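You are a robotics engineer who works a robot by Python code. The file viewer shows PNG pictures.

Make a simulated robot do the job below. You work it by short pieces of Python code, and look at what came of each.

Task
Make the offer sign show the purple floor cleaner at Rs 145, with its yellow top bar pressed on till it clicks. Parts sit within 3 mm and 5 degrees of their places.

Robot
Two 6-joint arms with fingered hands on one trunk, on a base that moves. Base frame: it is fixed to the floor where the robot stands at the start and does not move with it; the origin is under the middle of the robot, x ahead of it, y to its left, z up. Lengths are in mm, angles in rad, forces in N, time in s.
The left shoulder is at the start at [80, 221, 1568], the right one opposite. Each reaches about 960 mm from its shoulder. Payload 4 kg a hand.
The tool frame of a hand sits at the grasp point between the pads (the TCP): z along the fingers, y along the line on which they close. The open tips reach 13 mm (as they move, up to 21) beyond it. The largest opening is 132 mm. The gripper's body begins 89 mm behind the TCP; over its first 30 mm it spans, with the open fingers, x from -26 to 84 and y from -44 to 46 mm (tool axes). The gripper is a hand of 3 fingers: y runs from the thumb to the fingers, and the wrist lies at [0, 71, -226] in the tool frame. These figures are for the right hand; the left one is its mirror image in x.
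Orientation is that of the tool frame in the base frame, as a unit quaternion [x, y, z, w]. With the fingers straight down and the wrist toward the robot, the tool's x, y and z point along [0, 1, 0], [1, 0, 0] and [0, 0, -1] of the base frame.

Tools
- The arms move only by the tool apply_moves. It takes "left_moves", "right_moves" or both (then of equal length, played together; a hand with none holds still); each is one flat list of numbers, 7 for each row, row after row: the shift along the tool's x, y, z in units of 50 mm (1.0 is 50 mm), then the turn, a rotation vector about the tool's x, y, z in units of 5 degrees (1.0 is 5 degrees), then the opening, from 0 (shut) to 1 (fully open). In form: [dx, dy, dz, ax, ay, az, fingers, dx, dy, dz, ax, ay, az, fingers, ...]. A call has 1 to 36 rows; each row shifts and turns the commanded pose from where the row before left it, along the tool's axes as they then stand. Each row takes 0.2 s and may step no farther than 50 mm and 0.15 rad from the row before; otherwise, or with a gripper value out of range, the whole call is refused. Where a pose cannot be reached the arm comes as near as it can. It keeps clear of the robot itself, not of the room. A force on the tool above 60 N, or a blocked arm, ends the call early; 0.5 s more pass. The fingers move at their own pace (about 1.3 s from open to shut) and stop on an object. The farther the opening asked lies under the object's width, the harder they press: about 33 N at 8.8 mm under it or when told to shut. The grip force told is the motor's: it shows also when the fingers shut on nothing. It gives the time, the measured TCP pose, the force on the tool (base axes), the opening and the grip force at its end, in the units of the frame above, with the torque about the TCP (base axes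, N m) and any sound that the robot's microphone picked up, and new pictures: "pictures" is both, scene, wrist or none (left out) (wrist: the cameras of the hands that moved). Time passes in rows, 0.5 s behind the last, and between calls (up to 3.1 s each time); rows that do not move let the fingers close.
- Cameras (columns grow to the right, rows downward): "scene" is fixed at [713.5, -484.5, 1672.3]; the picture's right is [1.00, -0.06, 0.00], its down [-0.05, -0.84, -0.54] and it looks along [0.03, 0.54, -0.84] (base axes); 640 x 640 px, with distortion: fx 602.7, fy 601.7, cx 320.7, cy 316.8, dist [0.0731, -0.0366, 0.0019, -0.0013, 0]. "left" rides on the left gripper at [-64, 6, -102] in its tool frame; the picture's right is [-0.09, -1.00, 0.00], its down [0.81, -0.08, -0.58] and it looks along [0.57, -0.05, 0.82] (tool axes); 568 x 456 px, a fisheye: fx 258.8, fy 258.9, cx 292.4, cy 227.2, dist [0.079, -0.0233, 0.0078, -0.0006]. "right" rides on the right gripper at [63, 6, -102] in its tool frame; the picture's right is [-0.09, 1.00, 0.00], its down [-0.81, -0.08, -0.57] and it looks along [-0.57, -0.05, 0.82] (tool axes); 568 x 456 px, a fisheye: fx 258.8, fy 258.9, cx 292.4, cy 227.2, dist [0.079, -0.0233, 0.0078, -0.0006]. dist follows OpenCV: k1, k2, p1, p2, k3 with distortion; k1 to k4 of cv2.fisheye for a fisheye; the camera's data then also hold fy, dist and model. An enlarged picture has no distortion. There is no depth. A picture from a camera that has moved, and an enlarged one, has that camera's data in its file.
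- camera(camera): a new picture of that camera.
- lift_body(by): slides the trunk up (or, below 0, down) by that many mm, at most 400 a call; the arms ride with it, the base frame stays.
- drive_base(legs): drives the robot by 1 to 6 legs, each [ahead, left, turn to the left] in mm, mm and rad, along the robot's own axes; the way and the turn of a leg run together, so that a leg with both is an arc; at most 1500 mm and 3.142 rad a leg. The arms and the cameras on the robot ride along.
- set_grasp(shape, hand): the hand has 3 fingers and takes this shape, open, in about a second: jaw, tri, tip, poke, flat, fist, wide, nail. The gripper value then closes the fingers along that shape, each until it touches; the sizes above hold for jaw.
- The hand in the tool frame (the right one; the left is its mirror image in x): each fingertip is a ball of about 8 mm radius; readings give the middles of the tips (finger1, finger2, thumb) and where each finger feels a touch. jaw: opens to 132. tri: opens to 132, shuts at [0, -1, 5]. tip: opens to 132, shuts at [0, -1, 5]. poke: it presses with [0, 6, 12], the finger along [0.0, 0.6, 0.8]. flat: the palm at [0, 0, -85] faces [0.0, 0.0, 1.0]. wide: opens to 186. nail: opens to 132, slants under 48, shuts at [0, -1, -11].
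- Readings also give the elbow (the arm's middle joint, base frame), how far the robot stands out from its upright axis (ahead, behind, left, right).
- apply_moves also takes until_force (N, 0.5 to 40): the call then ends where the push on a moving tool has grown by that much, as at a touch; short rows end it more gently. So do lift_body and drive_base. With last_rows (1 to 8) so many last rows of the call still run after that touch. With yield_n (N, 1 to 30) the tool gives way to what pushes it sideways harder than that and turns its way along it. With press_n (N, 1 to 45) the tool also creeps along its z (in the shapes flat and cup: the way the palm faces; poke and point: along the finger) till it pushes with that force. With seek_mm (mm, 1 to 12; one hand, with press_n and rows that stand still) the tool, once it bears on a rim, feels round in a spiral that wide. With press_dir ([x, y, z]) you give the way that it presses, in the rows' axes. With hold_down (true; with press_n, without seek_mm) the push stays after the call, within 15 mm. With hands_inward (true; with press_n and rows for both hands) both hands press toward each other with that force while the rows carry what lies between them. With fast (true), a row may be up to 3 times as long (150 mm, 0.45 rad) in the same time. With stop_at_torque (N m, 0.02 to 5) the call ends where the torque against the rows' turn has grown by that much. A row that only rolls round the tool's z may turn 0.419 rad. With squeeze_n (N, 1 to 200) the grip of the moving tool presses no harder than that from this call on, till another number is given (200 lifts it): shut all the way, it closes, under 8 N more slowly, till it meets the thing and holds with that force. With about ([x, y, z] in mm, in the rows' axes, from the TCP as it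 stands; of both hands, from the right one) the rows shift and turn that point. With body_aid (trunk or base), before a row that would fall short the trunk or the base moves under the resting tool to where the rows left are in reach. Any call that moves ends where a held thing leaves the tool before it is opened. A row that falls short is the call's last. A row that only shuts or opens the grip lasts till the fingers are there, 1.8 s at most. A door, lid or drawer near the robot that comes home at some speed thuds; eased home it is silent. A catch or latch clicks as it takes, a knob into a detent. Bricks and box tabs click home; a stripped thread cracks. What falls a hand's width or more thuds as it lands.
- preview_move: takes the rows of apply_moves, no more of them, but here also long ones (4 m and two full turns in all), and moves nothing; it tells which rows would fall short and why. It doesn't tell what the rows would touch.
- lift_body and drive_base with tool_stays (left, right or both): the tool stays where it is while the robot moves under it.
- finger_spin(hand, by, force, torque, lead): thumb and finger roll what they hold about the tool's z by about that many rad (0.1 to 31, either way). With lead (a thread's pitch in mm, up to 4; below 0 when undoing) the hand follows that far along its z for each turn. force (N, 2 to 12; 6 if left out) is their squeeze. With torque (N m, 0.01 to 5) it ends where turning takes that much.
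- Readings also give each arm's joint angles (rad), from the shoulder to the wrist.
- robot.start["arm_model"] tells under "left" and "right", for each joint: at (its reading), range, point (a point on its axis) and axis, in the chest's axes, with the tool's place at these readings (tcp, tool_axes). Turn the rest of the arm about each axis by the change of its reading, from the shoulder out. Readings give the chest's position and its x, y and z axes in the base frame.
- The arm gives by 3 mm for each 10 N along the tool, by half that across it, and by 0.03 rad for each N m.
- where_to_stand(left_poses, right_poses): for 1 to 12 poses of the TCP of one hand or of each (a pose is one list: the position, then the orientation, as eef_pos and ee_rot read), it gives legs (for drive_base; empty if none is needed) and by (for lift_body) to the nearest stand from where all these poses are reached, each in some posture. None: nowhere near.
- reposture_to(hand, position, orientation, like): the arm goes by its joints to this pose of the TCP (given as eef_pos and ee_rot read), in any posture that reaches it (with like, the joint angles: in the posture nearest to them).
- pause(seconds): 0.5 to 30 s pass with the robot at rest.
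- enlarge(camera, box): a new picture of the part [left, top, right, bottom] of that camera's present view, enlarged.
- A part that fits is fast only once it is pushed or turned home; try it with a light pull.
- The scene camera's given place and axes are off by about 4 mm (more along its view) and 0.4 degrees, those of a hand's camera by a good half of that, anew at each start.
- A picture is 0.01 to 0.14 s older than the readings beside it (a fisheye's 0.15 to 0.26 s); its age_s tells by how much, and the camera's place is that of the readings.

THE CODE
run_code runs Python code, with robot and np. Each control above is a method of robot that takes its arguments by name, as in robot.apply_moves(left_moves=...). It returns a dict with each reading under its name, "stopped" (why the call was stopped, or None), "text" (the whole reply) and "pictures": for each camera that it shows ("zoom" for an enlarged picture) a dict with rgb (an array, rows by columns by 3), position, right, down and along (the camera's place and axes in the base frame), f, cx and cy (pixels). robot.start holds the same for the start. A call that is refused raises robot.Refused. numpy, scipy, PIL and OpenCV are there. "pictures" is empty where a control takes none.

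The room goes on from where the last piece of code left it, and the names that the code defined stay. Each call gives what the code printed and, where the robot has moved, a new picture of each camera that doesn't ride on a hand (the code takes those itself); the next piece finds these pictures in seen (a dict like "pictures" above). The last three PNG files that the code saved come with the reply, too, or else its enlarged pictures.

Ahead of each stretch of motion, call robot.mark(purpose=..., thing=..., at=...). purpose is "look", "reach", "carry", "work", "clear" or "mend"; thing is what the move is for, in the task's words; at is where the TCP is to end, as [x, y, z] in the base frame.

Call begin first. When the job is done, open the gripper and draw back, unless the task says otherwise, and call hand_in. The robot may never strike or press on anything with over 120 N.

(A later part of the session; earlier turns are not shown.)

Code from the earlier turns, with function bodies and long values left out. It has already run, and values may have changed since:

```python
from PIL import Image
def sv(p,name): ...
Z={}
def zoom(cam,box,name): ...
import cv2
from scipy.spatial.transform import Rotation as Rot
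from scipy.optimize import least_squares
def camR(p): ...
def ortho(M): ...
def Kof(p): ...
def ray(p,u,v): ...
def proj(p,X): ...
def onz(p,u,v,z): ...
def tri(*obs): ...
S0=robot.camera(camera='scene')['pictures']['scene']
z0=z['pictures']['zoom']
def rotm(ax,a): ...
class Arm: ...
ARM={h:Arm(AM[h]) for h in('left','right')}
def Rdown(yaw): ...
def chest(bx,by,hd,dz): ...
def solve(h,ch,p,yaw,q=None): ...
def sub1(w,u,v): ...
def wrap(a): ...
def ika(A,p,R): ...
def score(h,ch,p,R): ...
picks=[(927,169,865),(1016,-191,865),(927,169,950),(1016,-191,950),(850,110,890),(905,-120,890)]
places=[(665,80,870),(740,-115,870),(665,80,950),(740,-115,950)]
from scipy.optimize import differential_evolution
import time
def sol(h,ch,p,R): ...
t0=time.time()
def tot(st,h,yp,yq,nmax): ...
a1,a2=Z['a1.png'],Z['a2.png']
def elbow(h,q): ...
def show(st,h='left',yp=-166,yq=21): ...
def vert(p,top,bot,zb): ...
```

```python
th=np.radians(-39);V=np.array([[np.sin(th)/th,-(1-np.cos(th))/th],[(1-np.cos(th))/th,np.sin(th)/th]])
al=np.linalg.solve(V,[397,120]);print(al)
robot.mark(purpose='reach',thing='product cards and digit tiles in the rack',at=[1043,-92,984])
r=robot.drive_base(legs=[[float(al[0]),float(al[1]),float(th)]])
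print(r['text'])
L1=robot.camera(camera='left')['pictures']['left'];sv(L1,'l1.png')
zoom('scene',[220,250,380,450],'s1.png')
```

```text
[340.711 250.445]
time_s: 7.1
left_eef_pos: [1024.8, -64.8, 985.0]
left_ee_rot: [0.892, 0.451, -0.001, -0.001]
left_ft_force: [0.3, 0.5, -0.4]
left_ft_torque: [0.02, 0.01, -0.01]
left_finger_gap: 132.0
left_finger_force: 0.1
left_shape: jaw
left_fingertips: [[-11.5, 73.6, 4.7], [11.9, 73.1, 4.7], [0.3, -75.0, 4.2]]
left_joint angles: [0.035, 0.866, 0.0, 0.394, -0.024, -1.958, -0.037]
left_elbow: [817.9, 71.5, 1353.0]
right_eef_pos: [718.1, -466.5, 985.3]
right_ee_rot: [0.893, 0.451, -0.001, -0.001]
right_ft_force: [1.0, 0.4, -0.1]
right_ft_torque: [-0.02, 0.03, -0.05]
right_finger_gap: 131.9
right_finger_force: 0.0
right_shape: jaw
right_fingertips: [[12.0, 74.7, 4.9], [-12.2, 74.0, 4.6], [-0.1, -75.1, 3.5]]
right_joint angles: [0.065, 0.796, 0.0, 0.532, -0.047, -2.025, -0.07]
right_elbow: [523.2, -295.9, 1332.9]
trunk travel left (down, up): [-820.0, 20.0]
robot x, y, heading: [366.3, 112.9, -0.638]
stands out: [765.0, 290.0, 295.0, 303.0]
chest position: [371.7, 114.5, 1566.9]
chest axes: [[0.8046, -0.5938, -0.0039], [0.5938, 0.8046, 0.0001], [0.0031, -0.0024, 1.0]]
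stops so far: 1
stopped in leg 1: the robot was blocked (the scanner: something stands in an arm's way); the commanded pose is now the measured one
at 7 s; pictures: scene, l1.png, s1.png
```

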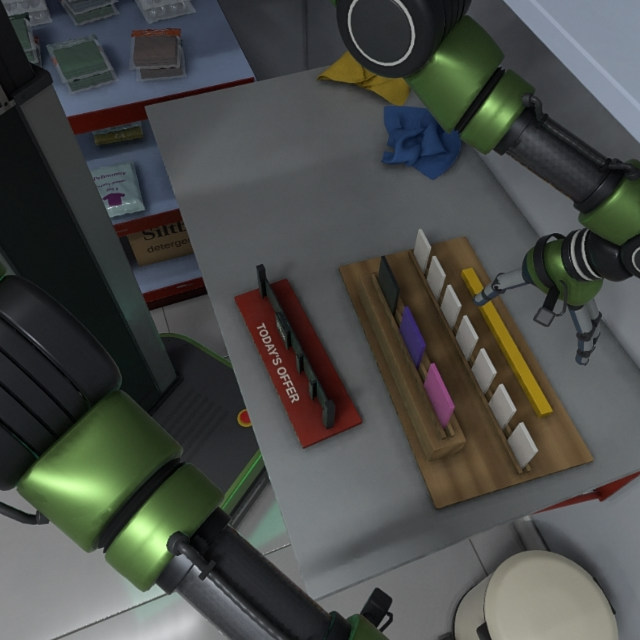

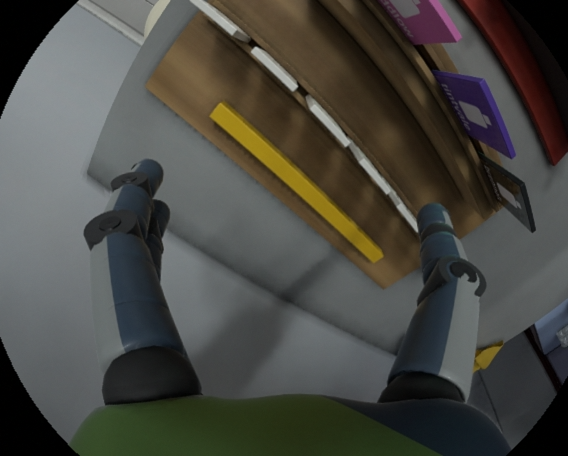

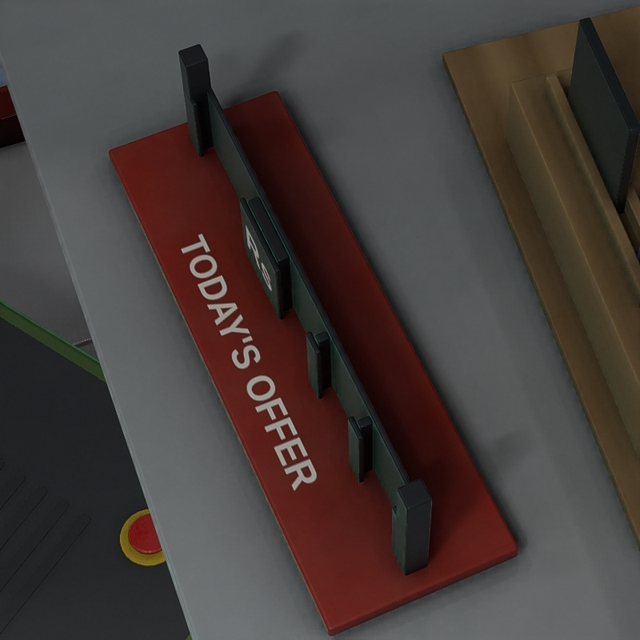

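```python
S1=seen['scene']
nw=np.array([np.cos(np.radians(17.2)),np.sin(np.radians(17.2)),0])
def onplane(p,u,v,n,c):
    o,d=ray(p,u,v);return o+d*(c-n@o)/(n@d)
for uv in[(505,0),(639,148),(532,0),(639,112)]:
    print(uv,[onplane(S0,*uv,nw,c).round() for c in(1168,1100,1050)])
for uv in[(87,175),(200,250),(290,301),(390,352)]:
    X=onz(L1,*uv,794);print(X,X@nw)
zoom('scene',[440,0,640,300],'a1.png');zoom('left',[0,0,300,400],'a2.png');zoom('left',[380,0,568,240],'a3.png')
```

```text
(505, 0) [array([1073.,  485., 1098.]), array([1034.,  380., 1160.]), array([1005.,  303., 1205.])]
(639, 148) [array([1182.,  133., 1091.]), array([1131.,   66., 1154.]), array([1094.,   17., 1200.])]
(532, 0) [array([1092.,  422., 1133.]), array([1051.,  324., 1191.]), array([1021.,  252., 1234.])]
(639, 112) [array([1173.,  160., 1129.]), array([1124.,   90., 1188.]), array([1087.,   39., 1231.])]
[1303.112 -175.222  794.   ] 1193.0205840278854
[1241.23    20.097  794.   ] 1191.6634109749036
[1184.926  192.798  794.   ] 1188.9459245823818
[1086.897  507.948  794.   ] 1188.4929494471187
at 7 s; pictures: a1.png, a2.png, a3.png
```

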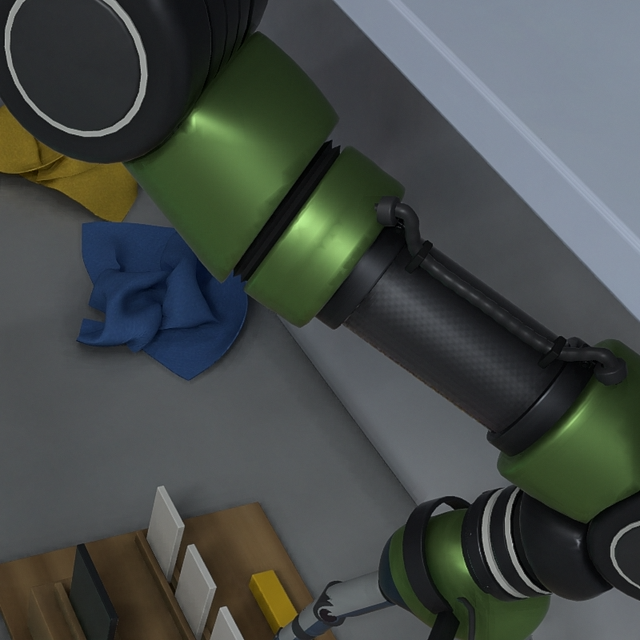

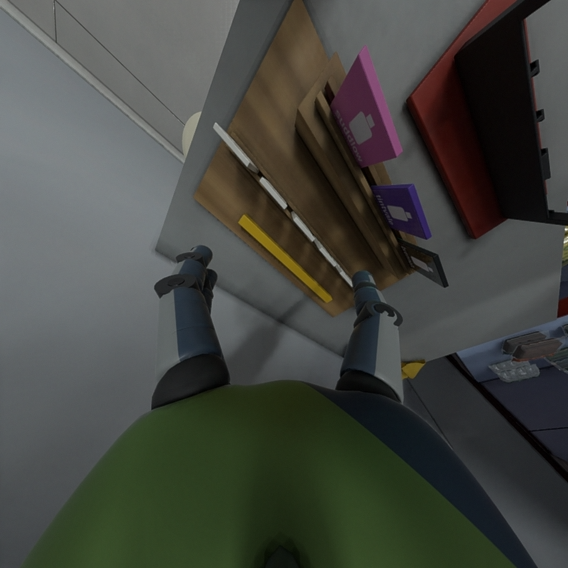

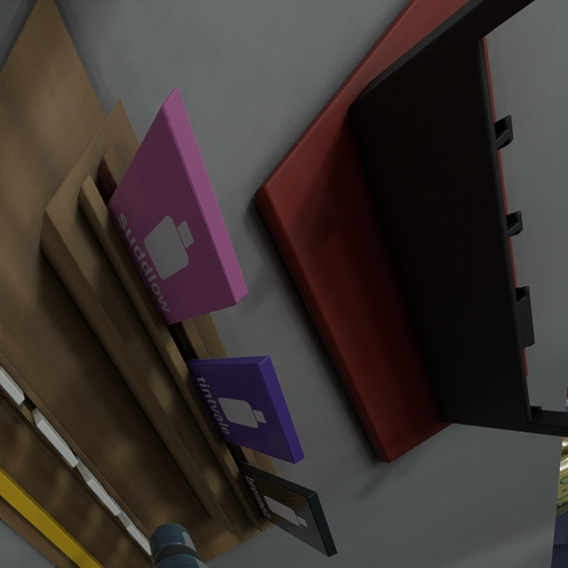

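```python
ST={'r':r}
def pose(h='left',rr=None):
    rr=rr or ST['r'];return np.array(rr[h+'_eef_pos'],float),Rot.from_quat(rr[h+'_ee_rot']).as_matrix()
def yawof(R): return np.degrees(np.arctan2(R[1,1],R[0,1]))
def torows(p0,R0,poses):
    rows=[]
    for p,Rm,g in poses:
        d=R0.T@(np.array(p)-p0)/50;w=np.degrees(Rot.from_matrix(R0.T@Rm).as_rotvec())/5
        rows+=[*d,*w,g];p0=np.array(p);R0=Rm
    return [float(x) for x in rows]
def timed(fn,vmax=42,wmax=0.14,ramp=3,nmin=1):
    # fn(s)->(p,R,g); constant-speed rows with short ramps at both ends
    ss=np.linspace(0,1,401);P=[fn(s) for s in ss]
    c=[max(np.linalg.norm(b[0]-a[0])/vmax,np.linalg.norm(Rot.from_matrix(a[1].T@b[1]).as_rotvec())/wmax,1e-6) for a,b in zip(P,P[1:])]
    C=np.r_[0,np.cumsum(c)];n=nmin
    while True:
        w=np.minimum(1,np.minimum(np.arange(1,n+1),np.arange(n,0,-1))/ramp)
        if w.sum()>=C[-1]:break
        n+=1
    return [fn(s) for s in np.interp(np.cumsum(w)/w.sum()*C[-1],C,ss)]
def brief(rr,h='left'):
    p,Rm=pose(h,rr);print('t',rr['time_s'],'p',p,'yaw',round(yawof(Rm),2),'z-axis',Rm[:,2],'F',rr[h+'_ft_force'],'T',rr[h+'_ft_torque'],'gap',rr[h+'_finger_gap'],'gf',rr[h+'_finger_force'],'q',rr[h+'_joint angles'],'chest',rr['chest position'],'stopped',rr['stopped'])
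    known=('left_','right_','time_s','trunk','robot x','stands','chest')
    for l in rr['text'].split('\n'):
        if not l.startswith(known) or 'touch' in l: print('   ',l)
def run(poses,start=None,preview=False,**kw):
    p0,R0=start or pose()
    rows=torows(p0,R0,poses)
    if preview: print(robot.preview_move(left_moves=rows)['text']);return
    rr=robot.apply_moves(left_moves=rows,**kw);ST['r']=rr;brief(rr);return rr
PIC={}
def snap(name,cam='left',save=True):
    p=robot.camera(camera=cam)['pictures'][cam];p['tool']=pose(cam) if cam!='scene' else None;PIC[name]=p
    if save: sv(p,name+'.png')
    return p
def zoom(cam,box,name):
    z=robot.enlarge(camera=cam,box=[int(round(b)) for b in box])['pictures']['zoom'];z['cam']=cam;z['tool']=pose(cam) if cam!='scene' else None
    sv(z,name);Z[name]=z;return z
# keep some enlargements of the present view for measuring later
L1['tool']=pose();PIC['l1']=L1
for n,bx in dict(p1_a=[440,60,540,170],p1_b=[200,90,300,190],p1_c=[320,200,400,280],p1_d=[490,90,568,180]).items(): zoom('left',bx,n+'.png')
ra=np.radians(13.9);U=np.array([np.cos(ra),np.sin(ra),0]);Vv=np.array([-np.sin(ra),np.cos(ra),0]);RC=np.array([971,-9,0.])
p0,R0=pose();y0=yawof(R0);p1=RC+95*U+70*Vv+[0,0,925]
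G=0.25
path=timed(lambda s:(p0+(p1-p0)*s,Rdown(y0+(-166.1-y0)*s),1+(G-1)*min(1,s*1.6)))
print(len(path),p1);run(path,preview=True)
```

```text
19 [1046.402   81.772  925.   ]
every row is in reach
left fingertips at the last pose, as now bent (base frame): [[968.0, 77.0, 923.0], [974.0, 54.0, 923.0], [1116.0, 101.0, 924.0]]
at 7 s; pictures: scene, p1_b.png, p1_c.png, p1_d.png
```

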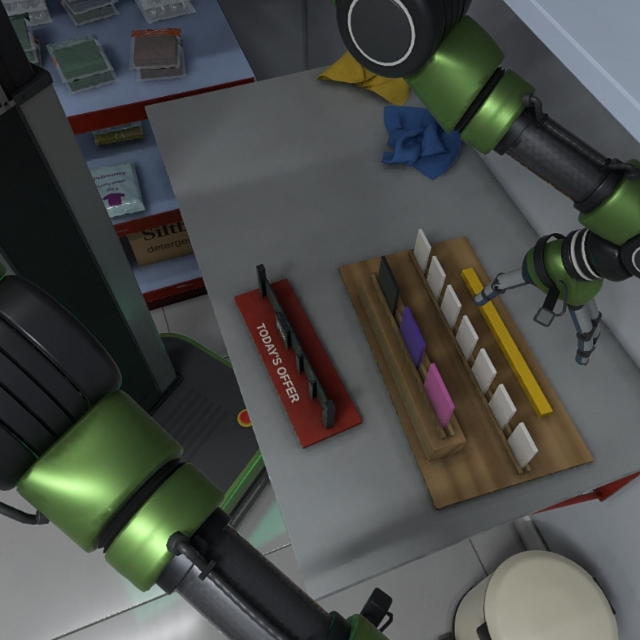

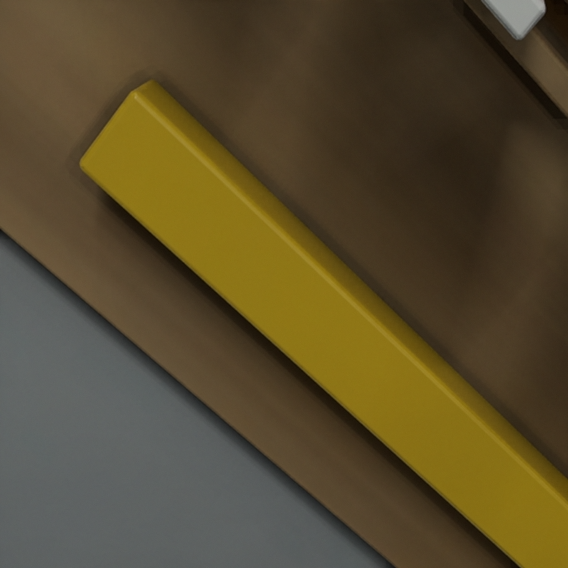

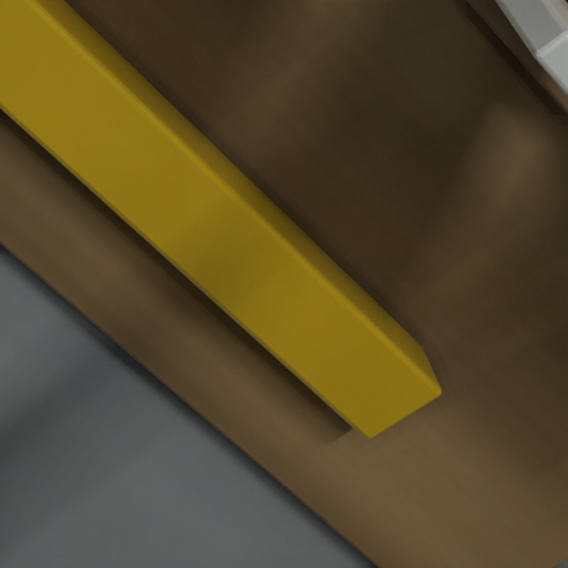

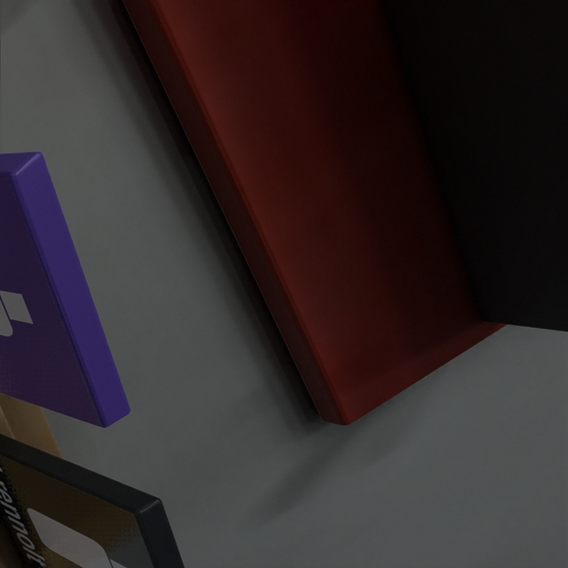

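```python
zoom('left',[500,0,568,110],'p1_e.png');zoom('left',[380,0,480,70],'p1_f.png')
robot.mark(purpose='look',thing='digit tiles',at=[float(x) for x in p1])
run(path)
snap('l2')
zoom('left',[60,0,260,300],'a1.png')
```

```text
t 12.2 p [1041.8   83.9  926.8] yaw -166.03 z-axis [-0.004 -0.002 -1.   ] F [-1.1, 0.2, 0.0] T [0.0, 0.01, -0.01] gap 33.6 gf 0.1 q [0.222, 0.183, 0.0, 1.349, -0.482, -1.002, -2.332] chest [370.6, 114.9, 1567.3] stopped None
    left joints allow a turn about the tool's z of: [0.349, -5.585]
    stops so far: 1
at 12 s; pictures: scene, p1_f.png, l2.png, a1.png
```

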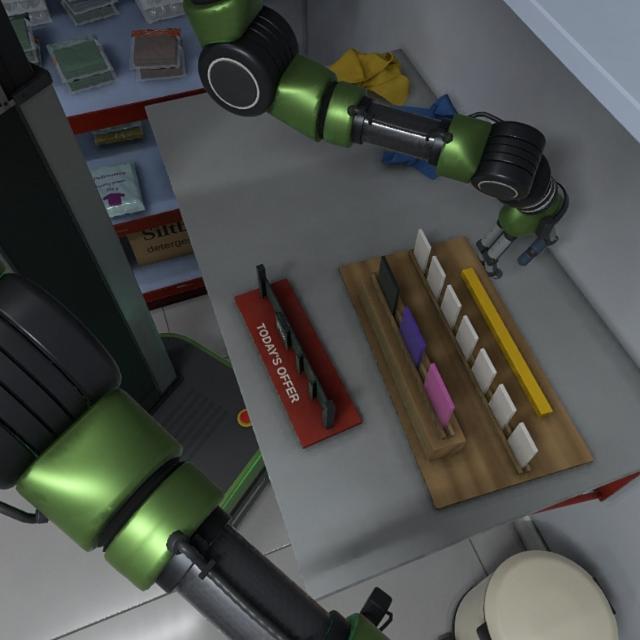

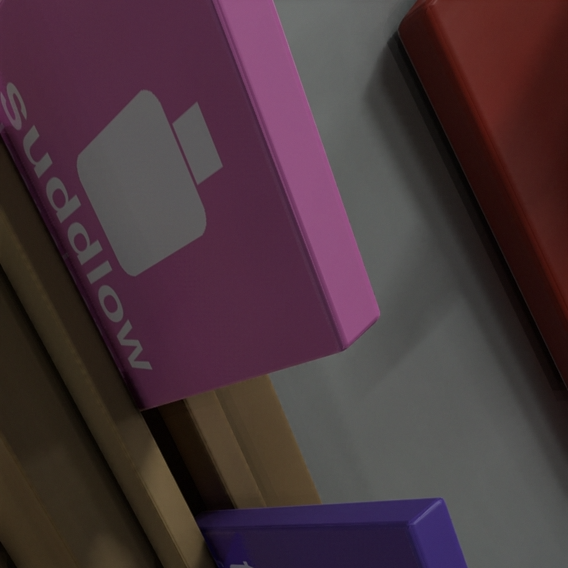

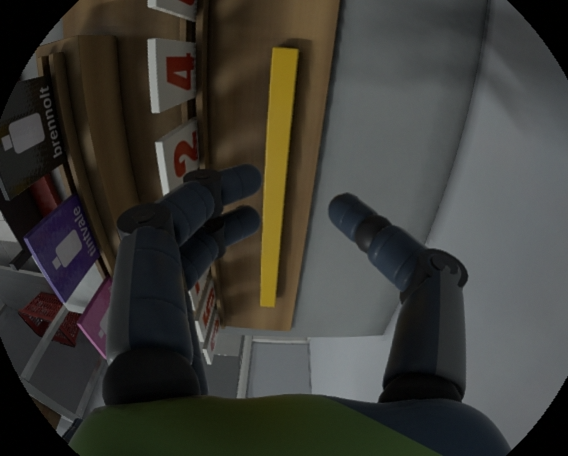

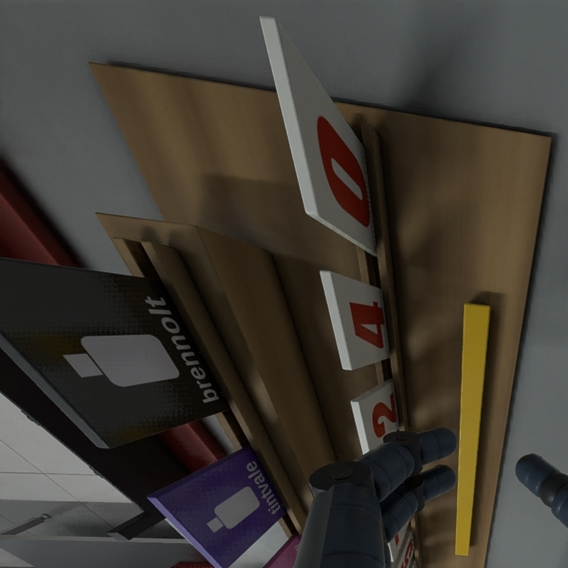

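```python
print(PIC['l2']['position'])
rr=robot.pause(seconds=0.5);ST['r']=rr;brief(rr)
snap('l2',save=False);print(PIC['l2']['position'])
zoom('left',[165,270,245,370],'p2_far.png');zoom('left',[130,20,220,130],'p2_4.png');zoom('left',[140,110,240,280],'p2_mid.png')
```

```text
[1022.8  143.2 1029.8]
t 12.7 p [1041.9   84.   926.8] yaw -166.03 z-axis [-0.004 -0.002 -1.   ] F [0.1, -0.4, 0.0] T [0.06, -0.01, -0.01] gap 33.6 gf 0.1 q [0.222, 0.183, 0.0, 1.349, -0.482, -1.002, -2.332] chest [370.6, 114.9, 1567.3] stopped None
    stops so far: 1
[1022.9  143.4 1029.8]
at 13 s; pictures: scene, p2_far.png, p2_4.png, p2_mid.png
```

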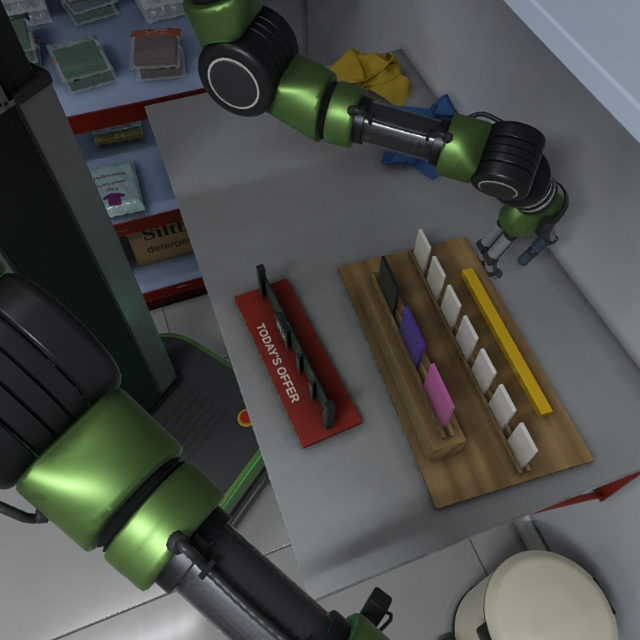

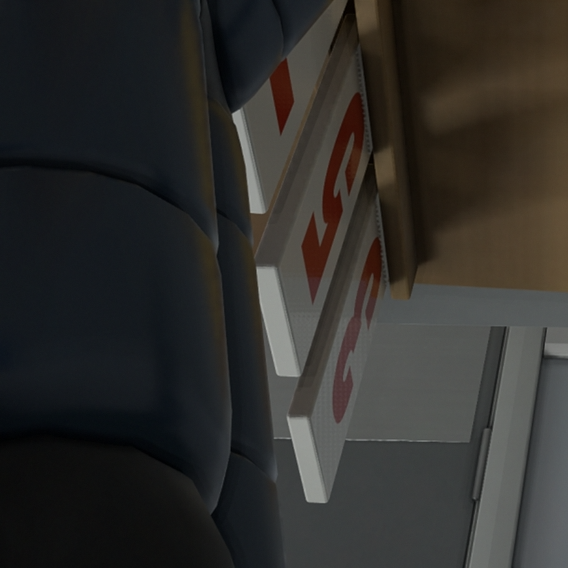

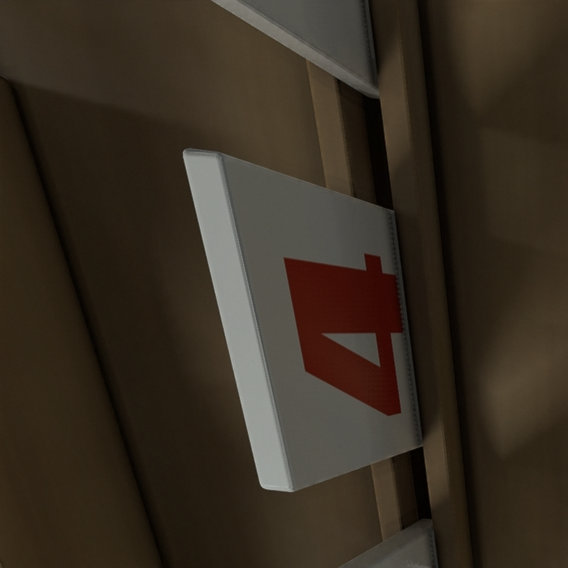

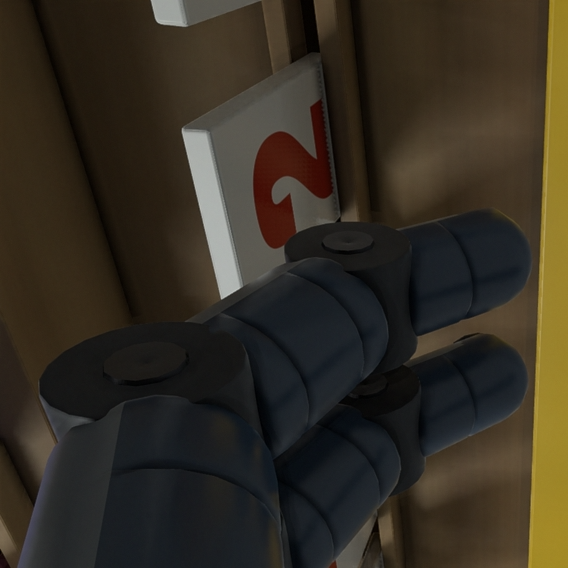

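```python
p4=Z['p2_4.png'];pf=Z['p2_far.png'];z2=Z['z2.png'];z3=Z['z3.png']
print('t1 TL',tri((p4,203,151),(z2,225,189)));print('t1 TR',tri((p4,277,489),(z2,271,279)))
print('t5 TL',tri((pf,267,265),(z3,326,189)));print('t5 TR',tri((pf,288,375),(z3,381,304)))
print('t6 TL',tri((pf,298,417),(z3,412,352)));print('t6 TR',tri((pf,316,501),(z3,471,473)))
def rect(p,O,ex,ey,w,h,sc=4):
    xs,ys=np.meshgrid(np.arange(int(w*sc))/sc,np.arange(int(h*sc))/sc)
    P=np.array(O)+xs.reshape(-1,1)*np.array(ex)+ys.reshape(-1,1)*np.array(ey)
    uv=proj(p,P).reshape(xs.shape+(2,)).astype(np.float32)
    return cv2.remap(np.asarray(p['rgb']).astype(np.uint8),uv[...,0],uv[...,1],cv2.INTER_LINEAR)
def gam(im,g=0.65): return (255*(im/255.)**g).astype(np.uint8)
ims=[rect(p,RC+3*U-230*Vv+[0,0,890],Vv,[0,0,-1],460,100,2.5) for p in(PIC['l2'],pf,Z['p2_mid.png'])]
Image.fromarray(gam(np.vstack(ims))).save('a1.png')
pt,Rt=pose()
for nm,uv,x in[('tip1',(246,180),-12),('dip',(203,176),-21),('pip',(145,215),-23),('pip out',(118,222),-20),('prox',(104,365),-12),('thumb tip',(345,210),0),('thumb j',(443,262),-10),('th out',(467,275),-6)]:
    o,d=ray(PIC['l2'],*uv);o=Rt.T@(o-pt);d=Rt.T@d;print(nm,o+d*(x-o[0])/d[0])
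print(ST['r']['left_fingertips'])
pd=Z['p1_d.png'];a1=Z['a1.png']
print('purple TL',tri((pd,117,419),(z0,187,208)),tri((pd,117,419),(a1,151,495)));print('purple TR',tri((pd,28,163),(z0,224,287)))
```

```text
t1 TL (array([938.029, 136.095, 869.253]), [0.89, 0.89])
t1 TR (array([948.553,  91.985, 870.975]), [0.46, 0.46])
t5 TL (array([ 999.638, -109.563,  876.087]), [2.89, 2.89])
t5 TR (array([1009.193, -152.397,  876.428]), [3.34, 3.34])
t6 TL (array([1014.585, -170.001,  877.258]), [2.73, 2.73])
t6 TR (array([1024.338, -211.772,  877.417]), [3.25, 3.25])
tip1 [-12.     20.712   2.4  ]
dip [-21.     34.556 -15.341]
pip [-23.     42.407 -46.802]
pip out [-20.     52.389 -47.158]
prox [-12.     38.57  -85.644]
thumb tip [  0.    -27.005   3.481]
thumb j [-10.    -53.421 -42.858]
th out [ -6.    -65.707 -45.126]
[[-12.0, 23.5, 5.6], [12.2, 23.3, 5.7], [0.1, -25.1, 4.1]]
purple TL (array([867.846,   3.852, 926.963]), [4.4, 4.4]) (array([869.94 ,   6.235, 930.22 ]), [0.72, 0.72])
purple TR (array([883.246, -61.355, 925.366]), [2.62, 2.62])
at 13 s; pictures: a1.png
```

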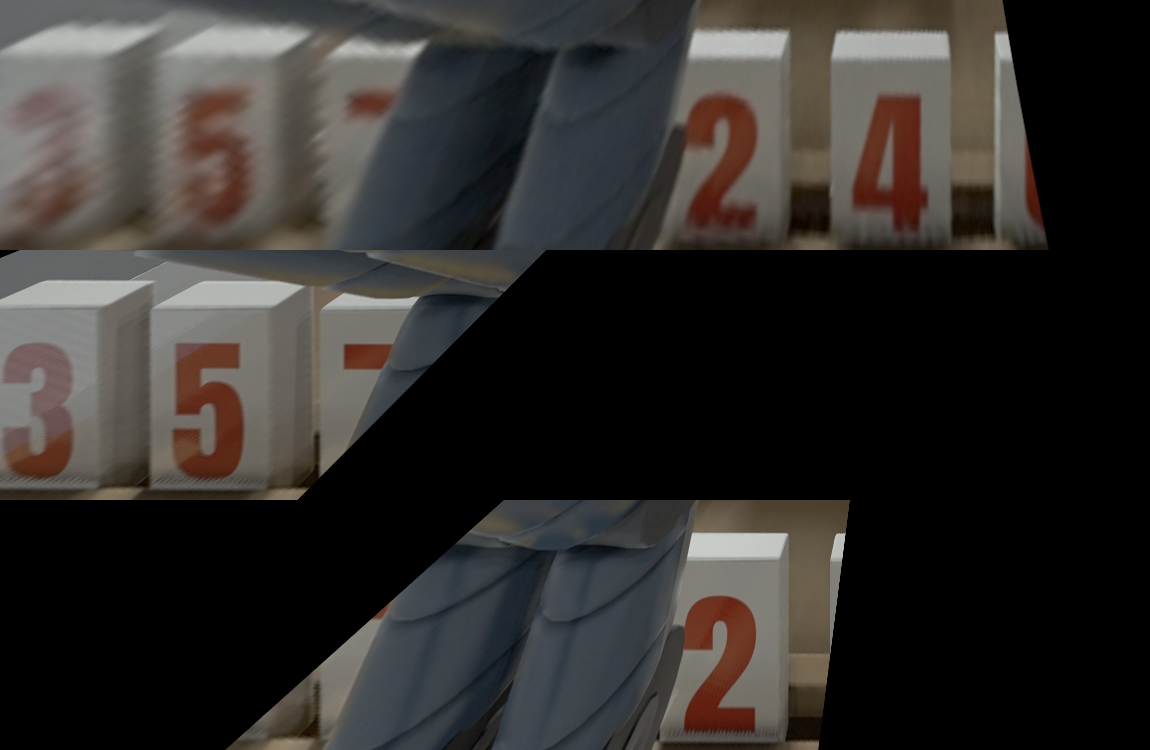

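```python
def zat(X,half,name,cam='left'):
    p=robot.camera(camera=cam)['pictures'][cam];u,v=proj(p,X)[0];W,H=(640,640) if cam=='scene' else (568,456)
    return zoom(cam,[max(0,u-half),max(0,v-half),min(W,u+half),min(H,v+half)],name)
zoom('left',[10,190,110,310],'p2_card.png');zoom('left',[240,20,340,120],'p2_barL.png');zoom('left',[225,260,315,350],'p2_barR.png')
```

```text
at 13 s; pictures: p2_card.png, p2_barL.png, p2_barR.png
```

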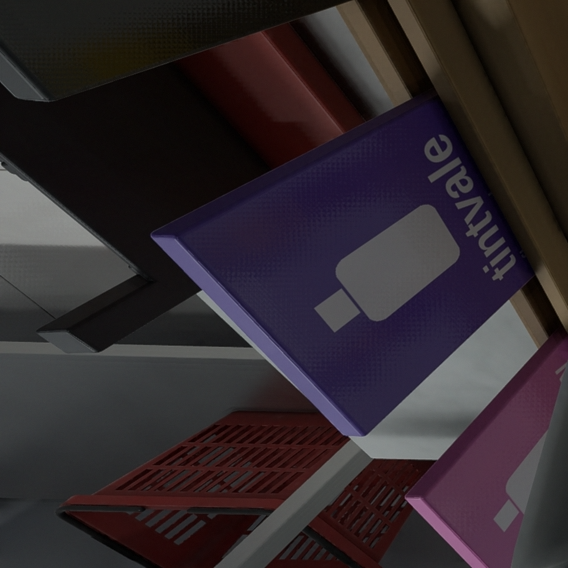

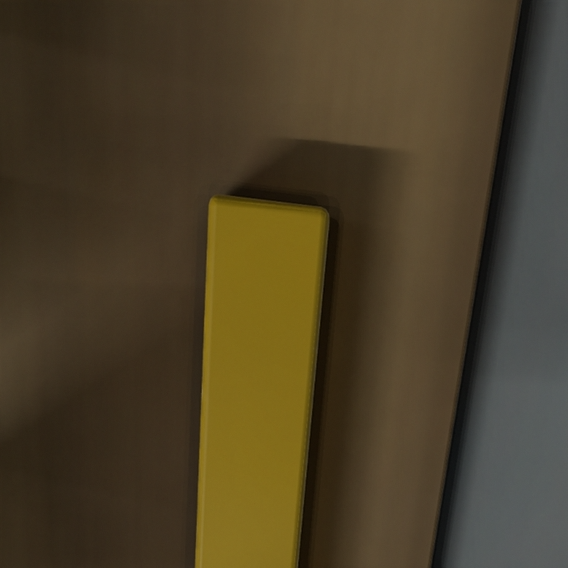

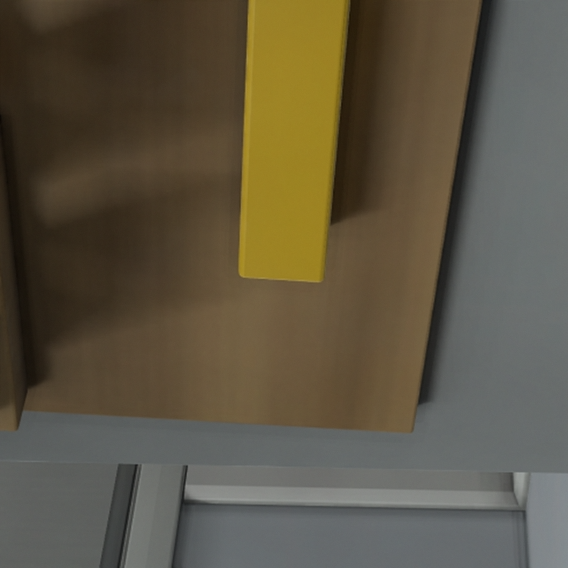

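```python
zoom('scene',[360,285,460,385],'s_card.png');zoom('scene',[225,255,325,355],'s_signL.png');zoom('scene',[265,345,370,450],'s_signR.png')
```

```text
at 13 s; pictures: s_card.png, s_signL.png, s_signR.png
```

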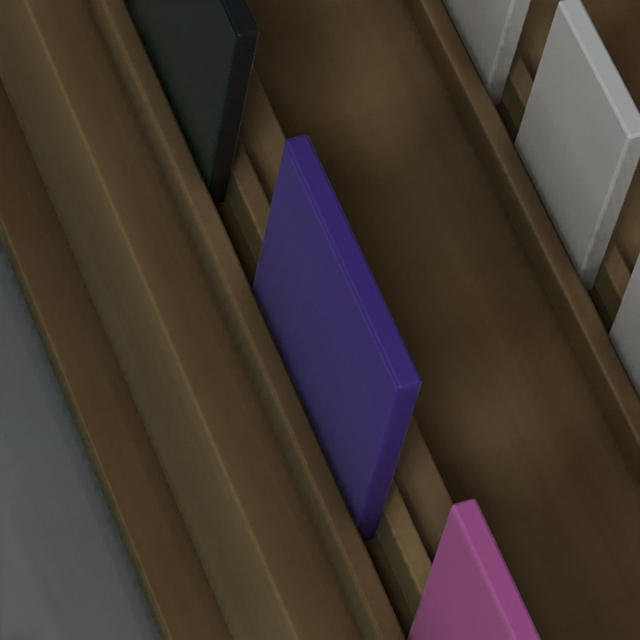

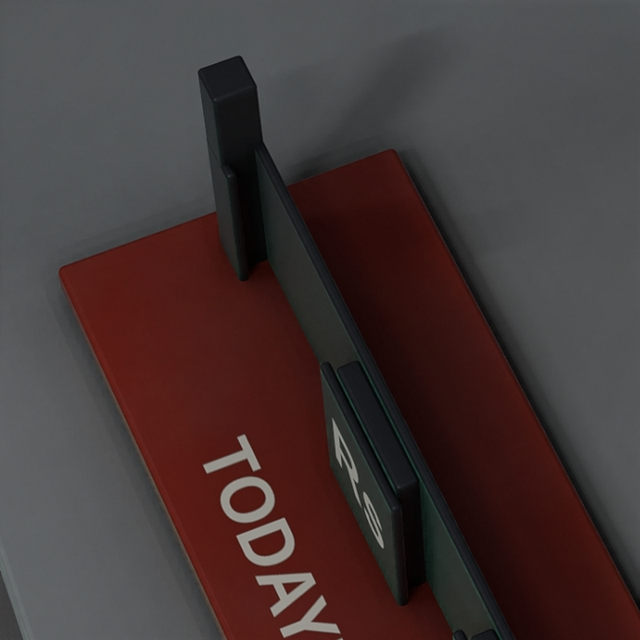

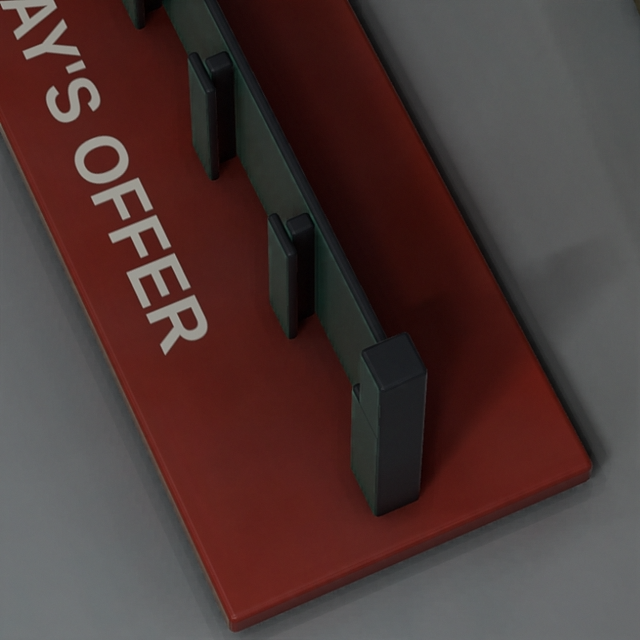

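```python
VW={}
def reg(name,p,cam): VW[name]=(dict(p),cam)
for n in['z1','z2','z3','s_card','s_signL','s_signR','s1']: reg(n,Z[n+'.png'],'scene')
reg('z0',z0,'scene')
for n in['zl1','zl2','a','p1_a','p1_b','p1_c','p1_d','p1_e','p1_f','p2_card','p2_barL','p2_barR','p2_4','p2_far','p2_mid']: reg(n,Z[n+'.png'],'left')
reg('p1_w',Z['a3.png'],'left');reg('p2_w',a1,'left');reg('L1',L1,'left');reg('zr1',Z['zr1.png'],'right');reg('b',Z['b.png'],'right')
print(VW['p1_w'][0]['position'],VW['p2_w'][0]['position'])
OBS={
'bar_nl':[('p1_c',441,392),('p2_barL',209,196),('z2',355,252)],
'bar_fl':[('p1_c',370,438),('p2_barL',329,206),('z2',401,240)],
'bar_nr':[('p1_b',134,91),('p2_barR',238,277),('z3',496,318)],
'bar_fr':[('p1_b',79,163),('p2_barR',323,283),('z3',543,302)],
'bd_fr':[('p2_barR',413,432),('z0',581,531)],
'bd_fl':[('z2',368,97),('zl1',180,497),('p2_w',552,137)],
'bd_nl':[('z1',443,54),('zl1',487,437),('p2_w',89,63)],
'c_nl':[('s_card',287,140),('p1_d',130,411),('p2_card',150,235)],
'c_fl':[('s_card',308,135),('p1_d',107,427),('p2_card',172,235)],
'c_nr':[('s_card',398,388),('p1_d',42,152),('p2_card',343,435)],
'c_fr':[('s_card',420,382),('p1_d',15,174),('p2_card',364,436)],
't1l':[('p2_4',203,151),('z2',225,189)],'t1r':[('p2_4',277,489),('z2',271,279)],
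't5l':[('p2_far',267,265),('z3',326,189)],'t5r':[('p2_far',288,375),('z3',381,304)],
't6l':[('p2_far',298,417),('z3',412,352)],'t6r':[('p2_far',316,501),('z3',471,473)],
't0l':[('z2',161,66),('zl1',137,437),('p2_w',267,17)],'t0r':[('z2',204,150),('zl1',30,318),('p2_w',312,214)],
's_fl':[('s_signL',396,149),('zl2',127,322),('p1_d',346,424)],
's_nl':[('s_signL',59,269),('zl2',500,178)],
's_fr':[('s_signR',593,468),('zr1',212,228),('p1_w',262,193)],
's_nr':[('s_signR',233,626),('zr1',46,333)],
'pl_nl':[('s_signL',199,68),('zl2',330,68)],'pl_fl':[('s_signL',242,55),('zl2',266,100)],
'pl_fr':[('s_signL',256,85),('a',270,92)],'pl_nr':[('s_signL',213,100),('a',297,80)],
}
CAL={c:np.zeros(6) for c in('scene','left','right')}
def corr(p,cam,cal=None):
    c=(cal or CAL)[cam];M=ortho(camR(p));M2=Rot.from_rotvec(np.radians(c[3:])).as_matrix()@M
    q=dict(p);q['position']=np.array(p['position'])+M.T@c[:3];q['right'],q['down'],q['along']=M2;return q
def pj(p,X):
    if 'dist' in p: return proj(p,X)
    c=(np.atleast_2d(X)-p['position'])@np.array([p['right'],p['down'],p['along']]).T
    return np.c_[p['f']*c[:,0]/c[:,2]+p['cx'],p['f']*c[:,1]/c[:,2]+p['cy']]
def BA(extra=None):
    names=list(OBS);X0=np.array([tri(*[(VW[v][0],a,b) for v,a,b in OBS[n]])[0] for n in names])
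    def f(x,rep=False):
        cal=dict(scene=x[:6],left=x[6:12],right=x[12:18]);X=dict(zip(names,x[18:].reshape(-1,3)));cv={v:corr(*VW[v],cal) for v in VW};res=[]
        for n in names:
            for v,a,b in OBS[n]:
                p=cv[v];dep=(X[n]-p['position'])@p['along'];e=(pj(p,X[n])[0]-[a,b])*dep/p['f']
                sg=np.hypot(0.35,1.5*dep/p['f']);res+=list(e/sg)
                if rep and np.abs(e/sg).max()>2: print('big',n,v,e)
        res+=list(x[:6]/[4,4,6,.4,.4,.4])+list(x[6:12]/[2,2,2,.22,.22,.22])+list(x[12:18]/[2,2,2,.22,.22,.22])
        if extra: res+=extra(X,cal)
        return np.array(res)
    s=least_squares(f,np.r_[np.zeros(18),X0.ravel()],loss='soft_l1',max_nfev=15);f(s.x,True)
    CAL.update(scene=s.x[:6],left=s.x[6:12],right=s.x[12:18]);print(CAL,s.cost);return dict(zip(names,s.x[18:].reshape(-1,3)))
def ex(X,cal):
    r=[]
    for g in(['bar_nl','bar_fl','bar_nr','bar_fr'],['bd_fr','bd_fl','bd_nl'],['c_nl','c_fl','c_nr','c_fr'],['t0l','t0r','t1l','t1r','t5l','t5r','t6l','t6r'],['s_fl','s_nl','s_fr','s_nr'],['pl_nl','pl_fl','pl_fr','pl_nr']):
        zz=np.array([X[n][2] for n in g]);r+=list((zz-zz.mean())/0.3)
    return r
PT=BA(ex)
for n,X in PT.items(): print(n,X.round(1),'rack uv',round((X-RC)@U,1),round((X-RC)@Vv,1))
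```

```text
[ 992.2 -120.8 1087.7] [1022.8  143.2 1029.8]
big bar_nl p1_c [-0.021 -1.606]
big bar_nl z2 [ 0.609 -1.619]
big bar_fl z2 [-0.029 -1.792]
big bar_nr p1_b [-0.502 -2.027]
big bar_fr p2_barR [-0.428 -1.289]
big bd_fr p2_barR [-1.97   0.263]
big bd_fr z0 [0.714 3.179]
big bd_fl p2_w [-0.797  4.788]
big bd_nl zl1 [2.303 1.706]
big bd_nl p2_w [0.404 2.406]
big c_nl p1_d [ 0.377 -1.252]
big c_fl p1_d [ 0.446 -1.2  ]
big c_nr p1_d [ 0.307 -1.776]
big c_fr p1_d [-0.002 -1.612]
big t1l z2 [-2.273  0.911]
big t1r z2 [-0.946  1.903]
big t5l z3 [0.072 3.432]
big t5r p2_far [-1.501  0.104]
big t5r z3 [0.215 3.285]
big t6l z3 [-0.206  3.244]
big t6r p2_far [-1.273  0.145]
big t6r z3 [-0.021  3.057]
big t0l zl1 [3.355 0.941]
big t0l p2_w [0.042 4.591]
big t0r zl1 [ 3.1   -0.389]
big t0r p2_w [0.126 2.926]
big s_fl s_signL [ 0.064 -1.154]
big s_fl zl2 [ 1.344 -0.009]
big s_fl p1_d [-0.323 -1.811]
big s_nl zl2 [2.606 0.175]
big s_fr s_signR [-0.163 -3.407]
big s_fr p1_w [ 0.427 -2.622]
big s_nr s_signR [-0.281 -2.406]
big pl_nl s_signL [0.13  1.226]
big pl_nl zl2 [2.186 0.149]
big pl_fl zl2 [1.749 0.039]
big pl_fr s_signL [-0.049  1.092]
big pl_fr a [2.179 0.165]
big pl_nr a [2.879 0.159]
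{'scene': array([-0.385,  0.113, -0.684, -0.14 , -0.162,  0.402]), 'left': array([-1.935, -2.305,  1.885,  0.013, -0.076,  0.124]), 'right': array([-0.332,  0.192,  0.419,  0.657,  0.312,  0.151])} 188.53786869643642
bar_nl [1003.1  149.8  816.6] rack uv 69.3 146.4
bar_fl [1021.5  154.9  816.7] rack uv 88.4 147.0
bar_nr [1072.3 -130.1  816.7] rack uv 69.2 -141.9
bar_fr [1090.5 -125.1  816.7] rack uv 88.1 -141.4
bd_fr [1136.7 -201.   800.6] rack uv 114.7 -226.2
bd_fl [1028.2  238.7  800.6] rack uv 115.0 226.7
bd_nl [783.3 178.7 800.7] rack uv -137.1 227.3
c_nl [867.4   2.7 927.7] rack uv -97.8 36.2
c_fl [872.    4.3 927.8] rack uv -92.9 36.7
c_nr [883.9 -64.5 927.6] rack uv -97.9 -33.0
c_fr [888.9 -63.4 927.7] rack uv -92.8 -33.0
t1l [938.1 136.8 872.1] rack uv 3.1 149.5
t1r [949.2  92.9 873.3] rack uv 3.3 104.2
t5l [1000.2 -108.7  875.3] rack uv 4.4 -103.8
t5r [1009.7 -151.6  875.6] rack uv 3.3 -147.7
t6l [1015.4 -169.1  876.3] rack uv 4.7 -166.1
t6r [1025.  -210.9  876.5] rack uv 3.9 -209.0
t0l [924.1 195.2 876.9] rack uv 3.5 209.5
t0r [934.6 153.5 876.1] rack uv 3.7 166.4
s_fl [690.9 154.1 805.4] rack uv -232.7 225.6
s_nl [597.7 117.8 802.7] rack uv -331.9 212.8
s_fr [ 800.9 -121.8  805.5] rack uv -192.2 -68.7
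s_nr [ 708.5 -158.4  801. ] rack uv -290.7 -82.0
pl_nl [642.7 124.1 880.5] rack uv -286.7 208.1
pl_fl [653.7 128.8 880.4] rack uv -275.0 210.0
pl_fr [657.2 118.1 880.5] rack uv -274.1 198.8
pl_nr [646.3 114.  880.5] rack uv -285.7 197.5
at 13 s; pictures: none, as the robot has not moved
```

```python
for v,(p,c) in VW.items(): print(v,c,p['position'],p['f'],p['cx'],p['cy'],p.get('fy'),np.asarray(p['rgb']).shape)
def pkey(p,c): return (c,)+tuple((np.array(p['position'])/3).round().astype(int))
def BA2(extra=None,sp=5,sr=0.5):
    names=list(OBS);X0=np.array([tri(*[(VW[v][0],a,b) for v,a,b in OBS[n]])[0] for n in names])
    used=sorted({v for n in names for v,_,_ in OBS[n]})
    keys=sorted({pkey(*VW[v]) for v in used});nk=len(keys)
    def f(x,rep=False):
        cs=dict(zip(keys,x[:6*nk].reshape(-1,6)));X=dict(zip(names,x[6*nk:].reshape(-1,3)));cv={v:corr(VW[v][0],0,{0:cs[pkey(*VW[v])]}) for v in used};res=[]
        for n in names:
            for v,a,b in OBS[n]:
                p=cv[v];dep=(X[n]-p['position'])@p['along'];e=(pj(p,X[n])[0]-[a,b])*dep/p['f']
                sg=np.hypot(0.35,1.5*dep/p['f']);res+=list(e/sg)
                if rep and np.abs(e/sg).max()>2: print('big',n,v,e)
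        for k in keys: res+=list(cs[k]/([sp]*3+[sr]*3))
        if extra: res+=extra(X,None)
        return np.array(res)
    s=least_squares(f,np.r_[np.zeros(6*nk),X0.ravel()],loss='soft_l1',max_nfev=25);f(s.x,True)
    for k,c in zip(keys,s.x[:6*nk].reshape(-1,6)):
        p=[VW[v][0] for v in used if pkey(*VW[v])==k][0];M=ortho(camR(p));print(k,c,'world shift',M.T@c[:3],'world rot',-M.T@c[3:])
    print(s.cost);return dict(zip(names,s.x[6*nk:].reshape(-1,3)))
P2=BA2(ex)
for n,X in P2.items(): print(n,X.round(1),'rack uv',round((X-RC)@U,1),round((X-RC)@Vv,1))
```

```text
z1 scene [ 713.5 -484.5 1672.3] 1931.8 385.7 214.4 None (640, 640, 3)
z2 scene [ 713.5 -484.5 1672.3] 2755.7 -291.5 465.2 None (640, 640, 3)
z3 scene [ 713.5 -484.5 1672.3] 2588.2 -443.5 -98.2 None (640, 640, 3)
s_card scene [ 713.5 -484.5 1672.3] 3854.4 -249.9 203.8 None (640, 640, 3)
s_signL scene [ 713.5 -484.5 1672.3] 3854.4 611.5 395.5 None (640, 640, 3)
s_signR scene [ 713.5 -484.5 1672.3] 3677.8 339.2 -171.2 None (640, 640, 3)
s1 scene [ 713.5 -484.5 1672.3] 1931.8 385.7 214.4 None (640, 640, 3)
z0 scene [ 713.5 -484.5 1672.3] 1291.7 4.1 228.8 None (640, 640, 3)
zl1 left [ 644.3  178.1 1087.6] 319.4 684.6 684.6 None (568, 568, 3)
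zl2 left [ 644.3  178.1 1087.6] 806.3 294.0 1016.7 None (568, 568, 3)
a left [ 644.3  178.1 1087.6] 337.9 289.7 517.6 None (568, 568, 3)
p1_a left [ 992.2 -120.8 1087.7] 625.8 -396.3 686.0 None (568, 568, 3)
p1_b left [ 992.2 -120.8 1087.7] 1262.1 516.5 750.0 None (568, 568, 3)
p1_c left [ 992.2 -120.8 1087.7] 1705.9 -183.1 193.9 None (568, 568, 3)
p1_d left [ 992.2 -120.8 1087.7] 651.1 -596.7 644.7 None (568, 568, 3)
p1_e left [ 992.2 -120.8 1087.7] 365.5 -216.1 783.7 None (568, 568, 3)
p1_f left [ 992.2 -120.8 1087.7] 749.2 -291.2 1065.2 None (568, 568, 3)
p2_card left [1022.9  143.4 1029.8] 624.8 1077.0 194.2 None (568, 568, 3)
p2_barL left [1022.9  143.4 1029.8] 1034.0 295.7 1015.7 None (568, 568, 3)
p2_barR left [1022.9  143.4 1029.8] 1471.1 422.9 -187.7 None (568, 568, 3)
p2_4 left [1022.9  143.4 1029.8] 781.2 744.4 879.0 None (568, 568, 3)
p2_far left [1022.9  143.4 1029.8] 1186.4 736.6 -199.4 None (568, 568, 3)
p2_mid left [1022.9  143.4 1029.8] 748.8 619.6 397.7 None (568, 568, 3)
p1_w left [ 992.2 -120.8 1087.7] 256.2 18.4 549.3 None (568, 568, 3)
p2_w left [1022.8  143.2 1029.8] 225.6 483.7 483.7 None (568, 568, 3)
L1 left [ 992.2 -120.8 1087.7] 258.8 292.4 227.2 258.9 (456, 568, 3)
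zr1 right [ 635.  -197.4 1088.3] 290.8 -55.9 623.5 None (568, 568, 3)
b right [ 635.  -197.4 1088.3] 231.2 72.0 495.6 None (568, 568, 3)
big s_fr p1_w [-0.57  -2.842]
('left', np.int64(215), np.int64(59), np.int64(363)) [-1.372  1.326  0.8    0.1   -0.062 -0.075] world shift [1.223 1.666 0.106] world rot [ 0.09   0.103 -0.026]
('left', np.int64(331), np.int64(-40), np.int64(363)) [-0.886 -1.367  0.78  -0.172  0.053 -0.017] world shift [ 0.408 -1.026 -1.43 ] world rot [-0.165  0.06  -0.043]
('left', np.int64(341), np.int64(48), np.int64(343)) [-2.416 -0.944  1.513 -0.06   0.147  0.013] world shift [-2.254 -0.897 -1.77 ] world rot [ 0.014  0.14  -0.074]
('right', np.int64(212), np.int64(-66), np.int64(363)) [-0.086  0.223  4.221  0.153  0.002  0.159] world shift [-0.333 -2.589 -3.325] world rot [-0.144  0.107  0.13 ]
('scene', np.int64(238), np.int64(-162), np.int64(557)) [ 0.071 -0.62  -0.925 -0.325 -0.147  0.124] world shift [0.072 0.023 1.113] world rot [ 0.314 -0.208  0.026]
14.093888119770487
bar_nl [1002.8  148.8  820.1] rack uv 68.7 145.6
bar_fl [1020.9  153.8  820. ] rack uv 87.5 146.0
bar_nr [1070.9 -129.1  820.1] rack uv 68.1 -140.6
bar_fr [1088.8 -124.7  820.1] rack uv 86.6 -140.6
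bd_fr [1135.  -197.1  803.9] rack uv 114.0 -221.9
bd_fl [1027.4  239.5  803.9] rack uv 114.5 227.7
bd_nl [784.8 180.  803.9] rack uv -135.3 228.2
c_nl [867.7   4.1 929.7] rack uv -97.1 37.5
c_fl [872.3   5.6 929.8] rack uv -92.3 37.9
c_nr [883.8 -62.8 929.7] rack uv -97.5 -31.3
c_fr [888.8 -61.7 929.7] rack uv -92.5 -31.4
t1l [940.6 136.3 879.1] rack uv 5.4 148.4
t1r [950.7  94.2 879.2] rack uv 5.1 105.1
t5l [1000.  -104.1  879.2] rack uv 5.2 -99.3
t5r [1009.4 -147.   879.1] rack uv 4.1 -143.2
t6l [1014.6 -164.8  879.3] rack uv 4.9 -161.7
t6r [1024.3 -206.6  879.3] rack uv 4.3 -204.7
t0l [925.  196.6 879.4] rack uv 4.7 210.6
t0r [935.2 155.2 879.1] rack uv 4.7 168.0
s_fl [691.1 156.7 807.2] rack uv -231.9 228.1
s_nl [598.9 121.1 807.2] rack uv -330.0 215.7
s_fr [ 800.5 -122.1  807.1] rack uv -192.6 -68.8
s_nr [ 708.1 -159.   807.1] rack uv -291.3 -82.5
pl_nl [643.6 127.3 885.2] rack uv -285.1 211.0
pl_fl [654.2 131.8 885. ] rack uv -273.7 212.8
pl_fr [658.  121.3 885.1] rack uv -272.5 201.7
pl_nr [647.3 117.3 885.1] rack uv -283.9 200.3
at 13 s; pictures: none, as the robot has not moved
```

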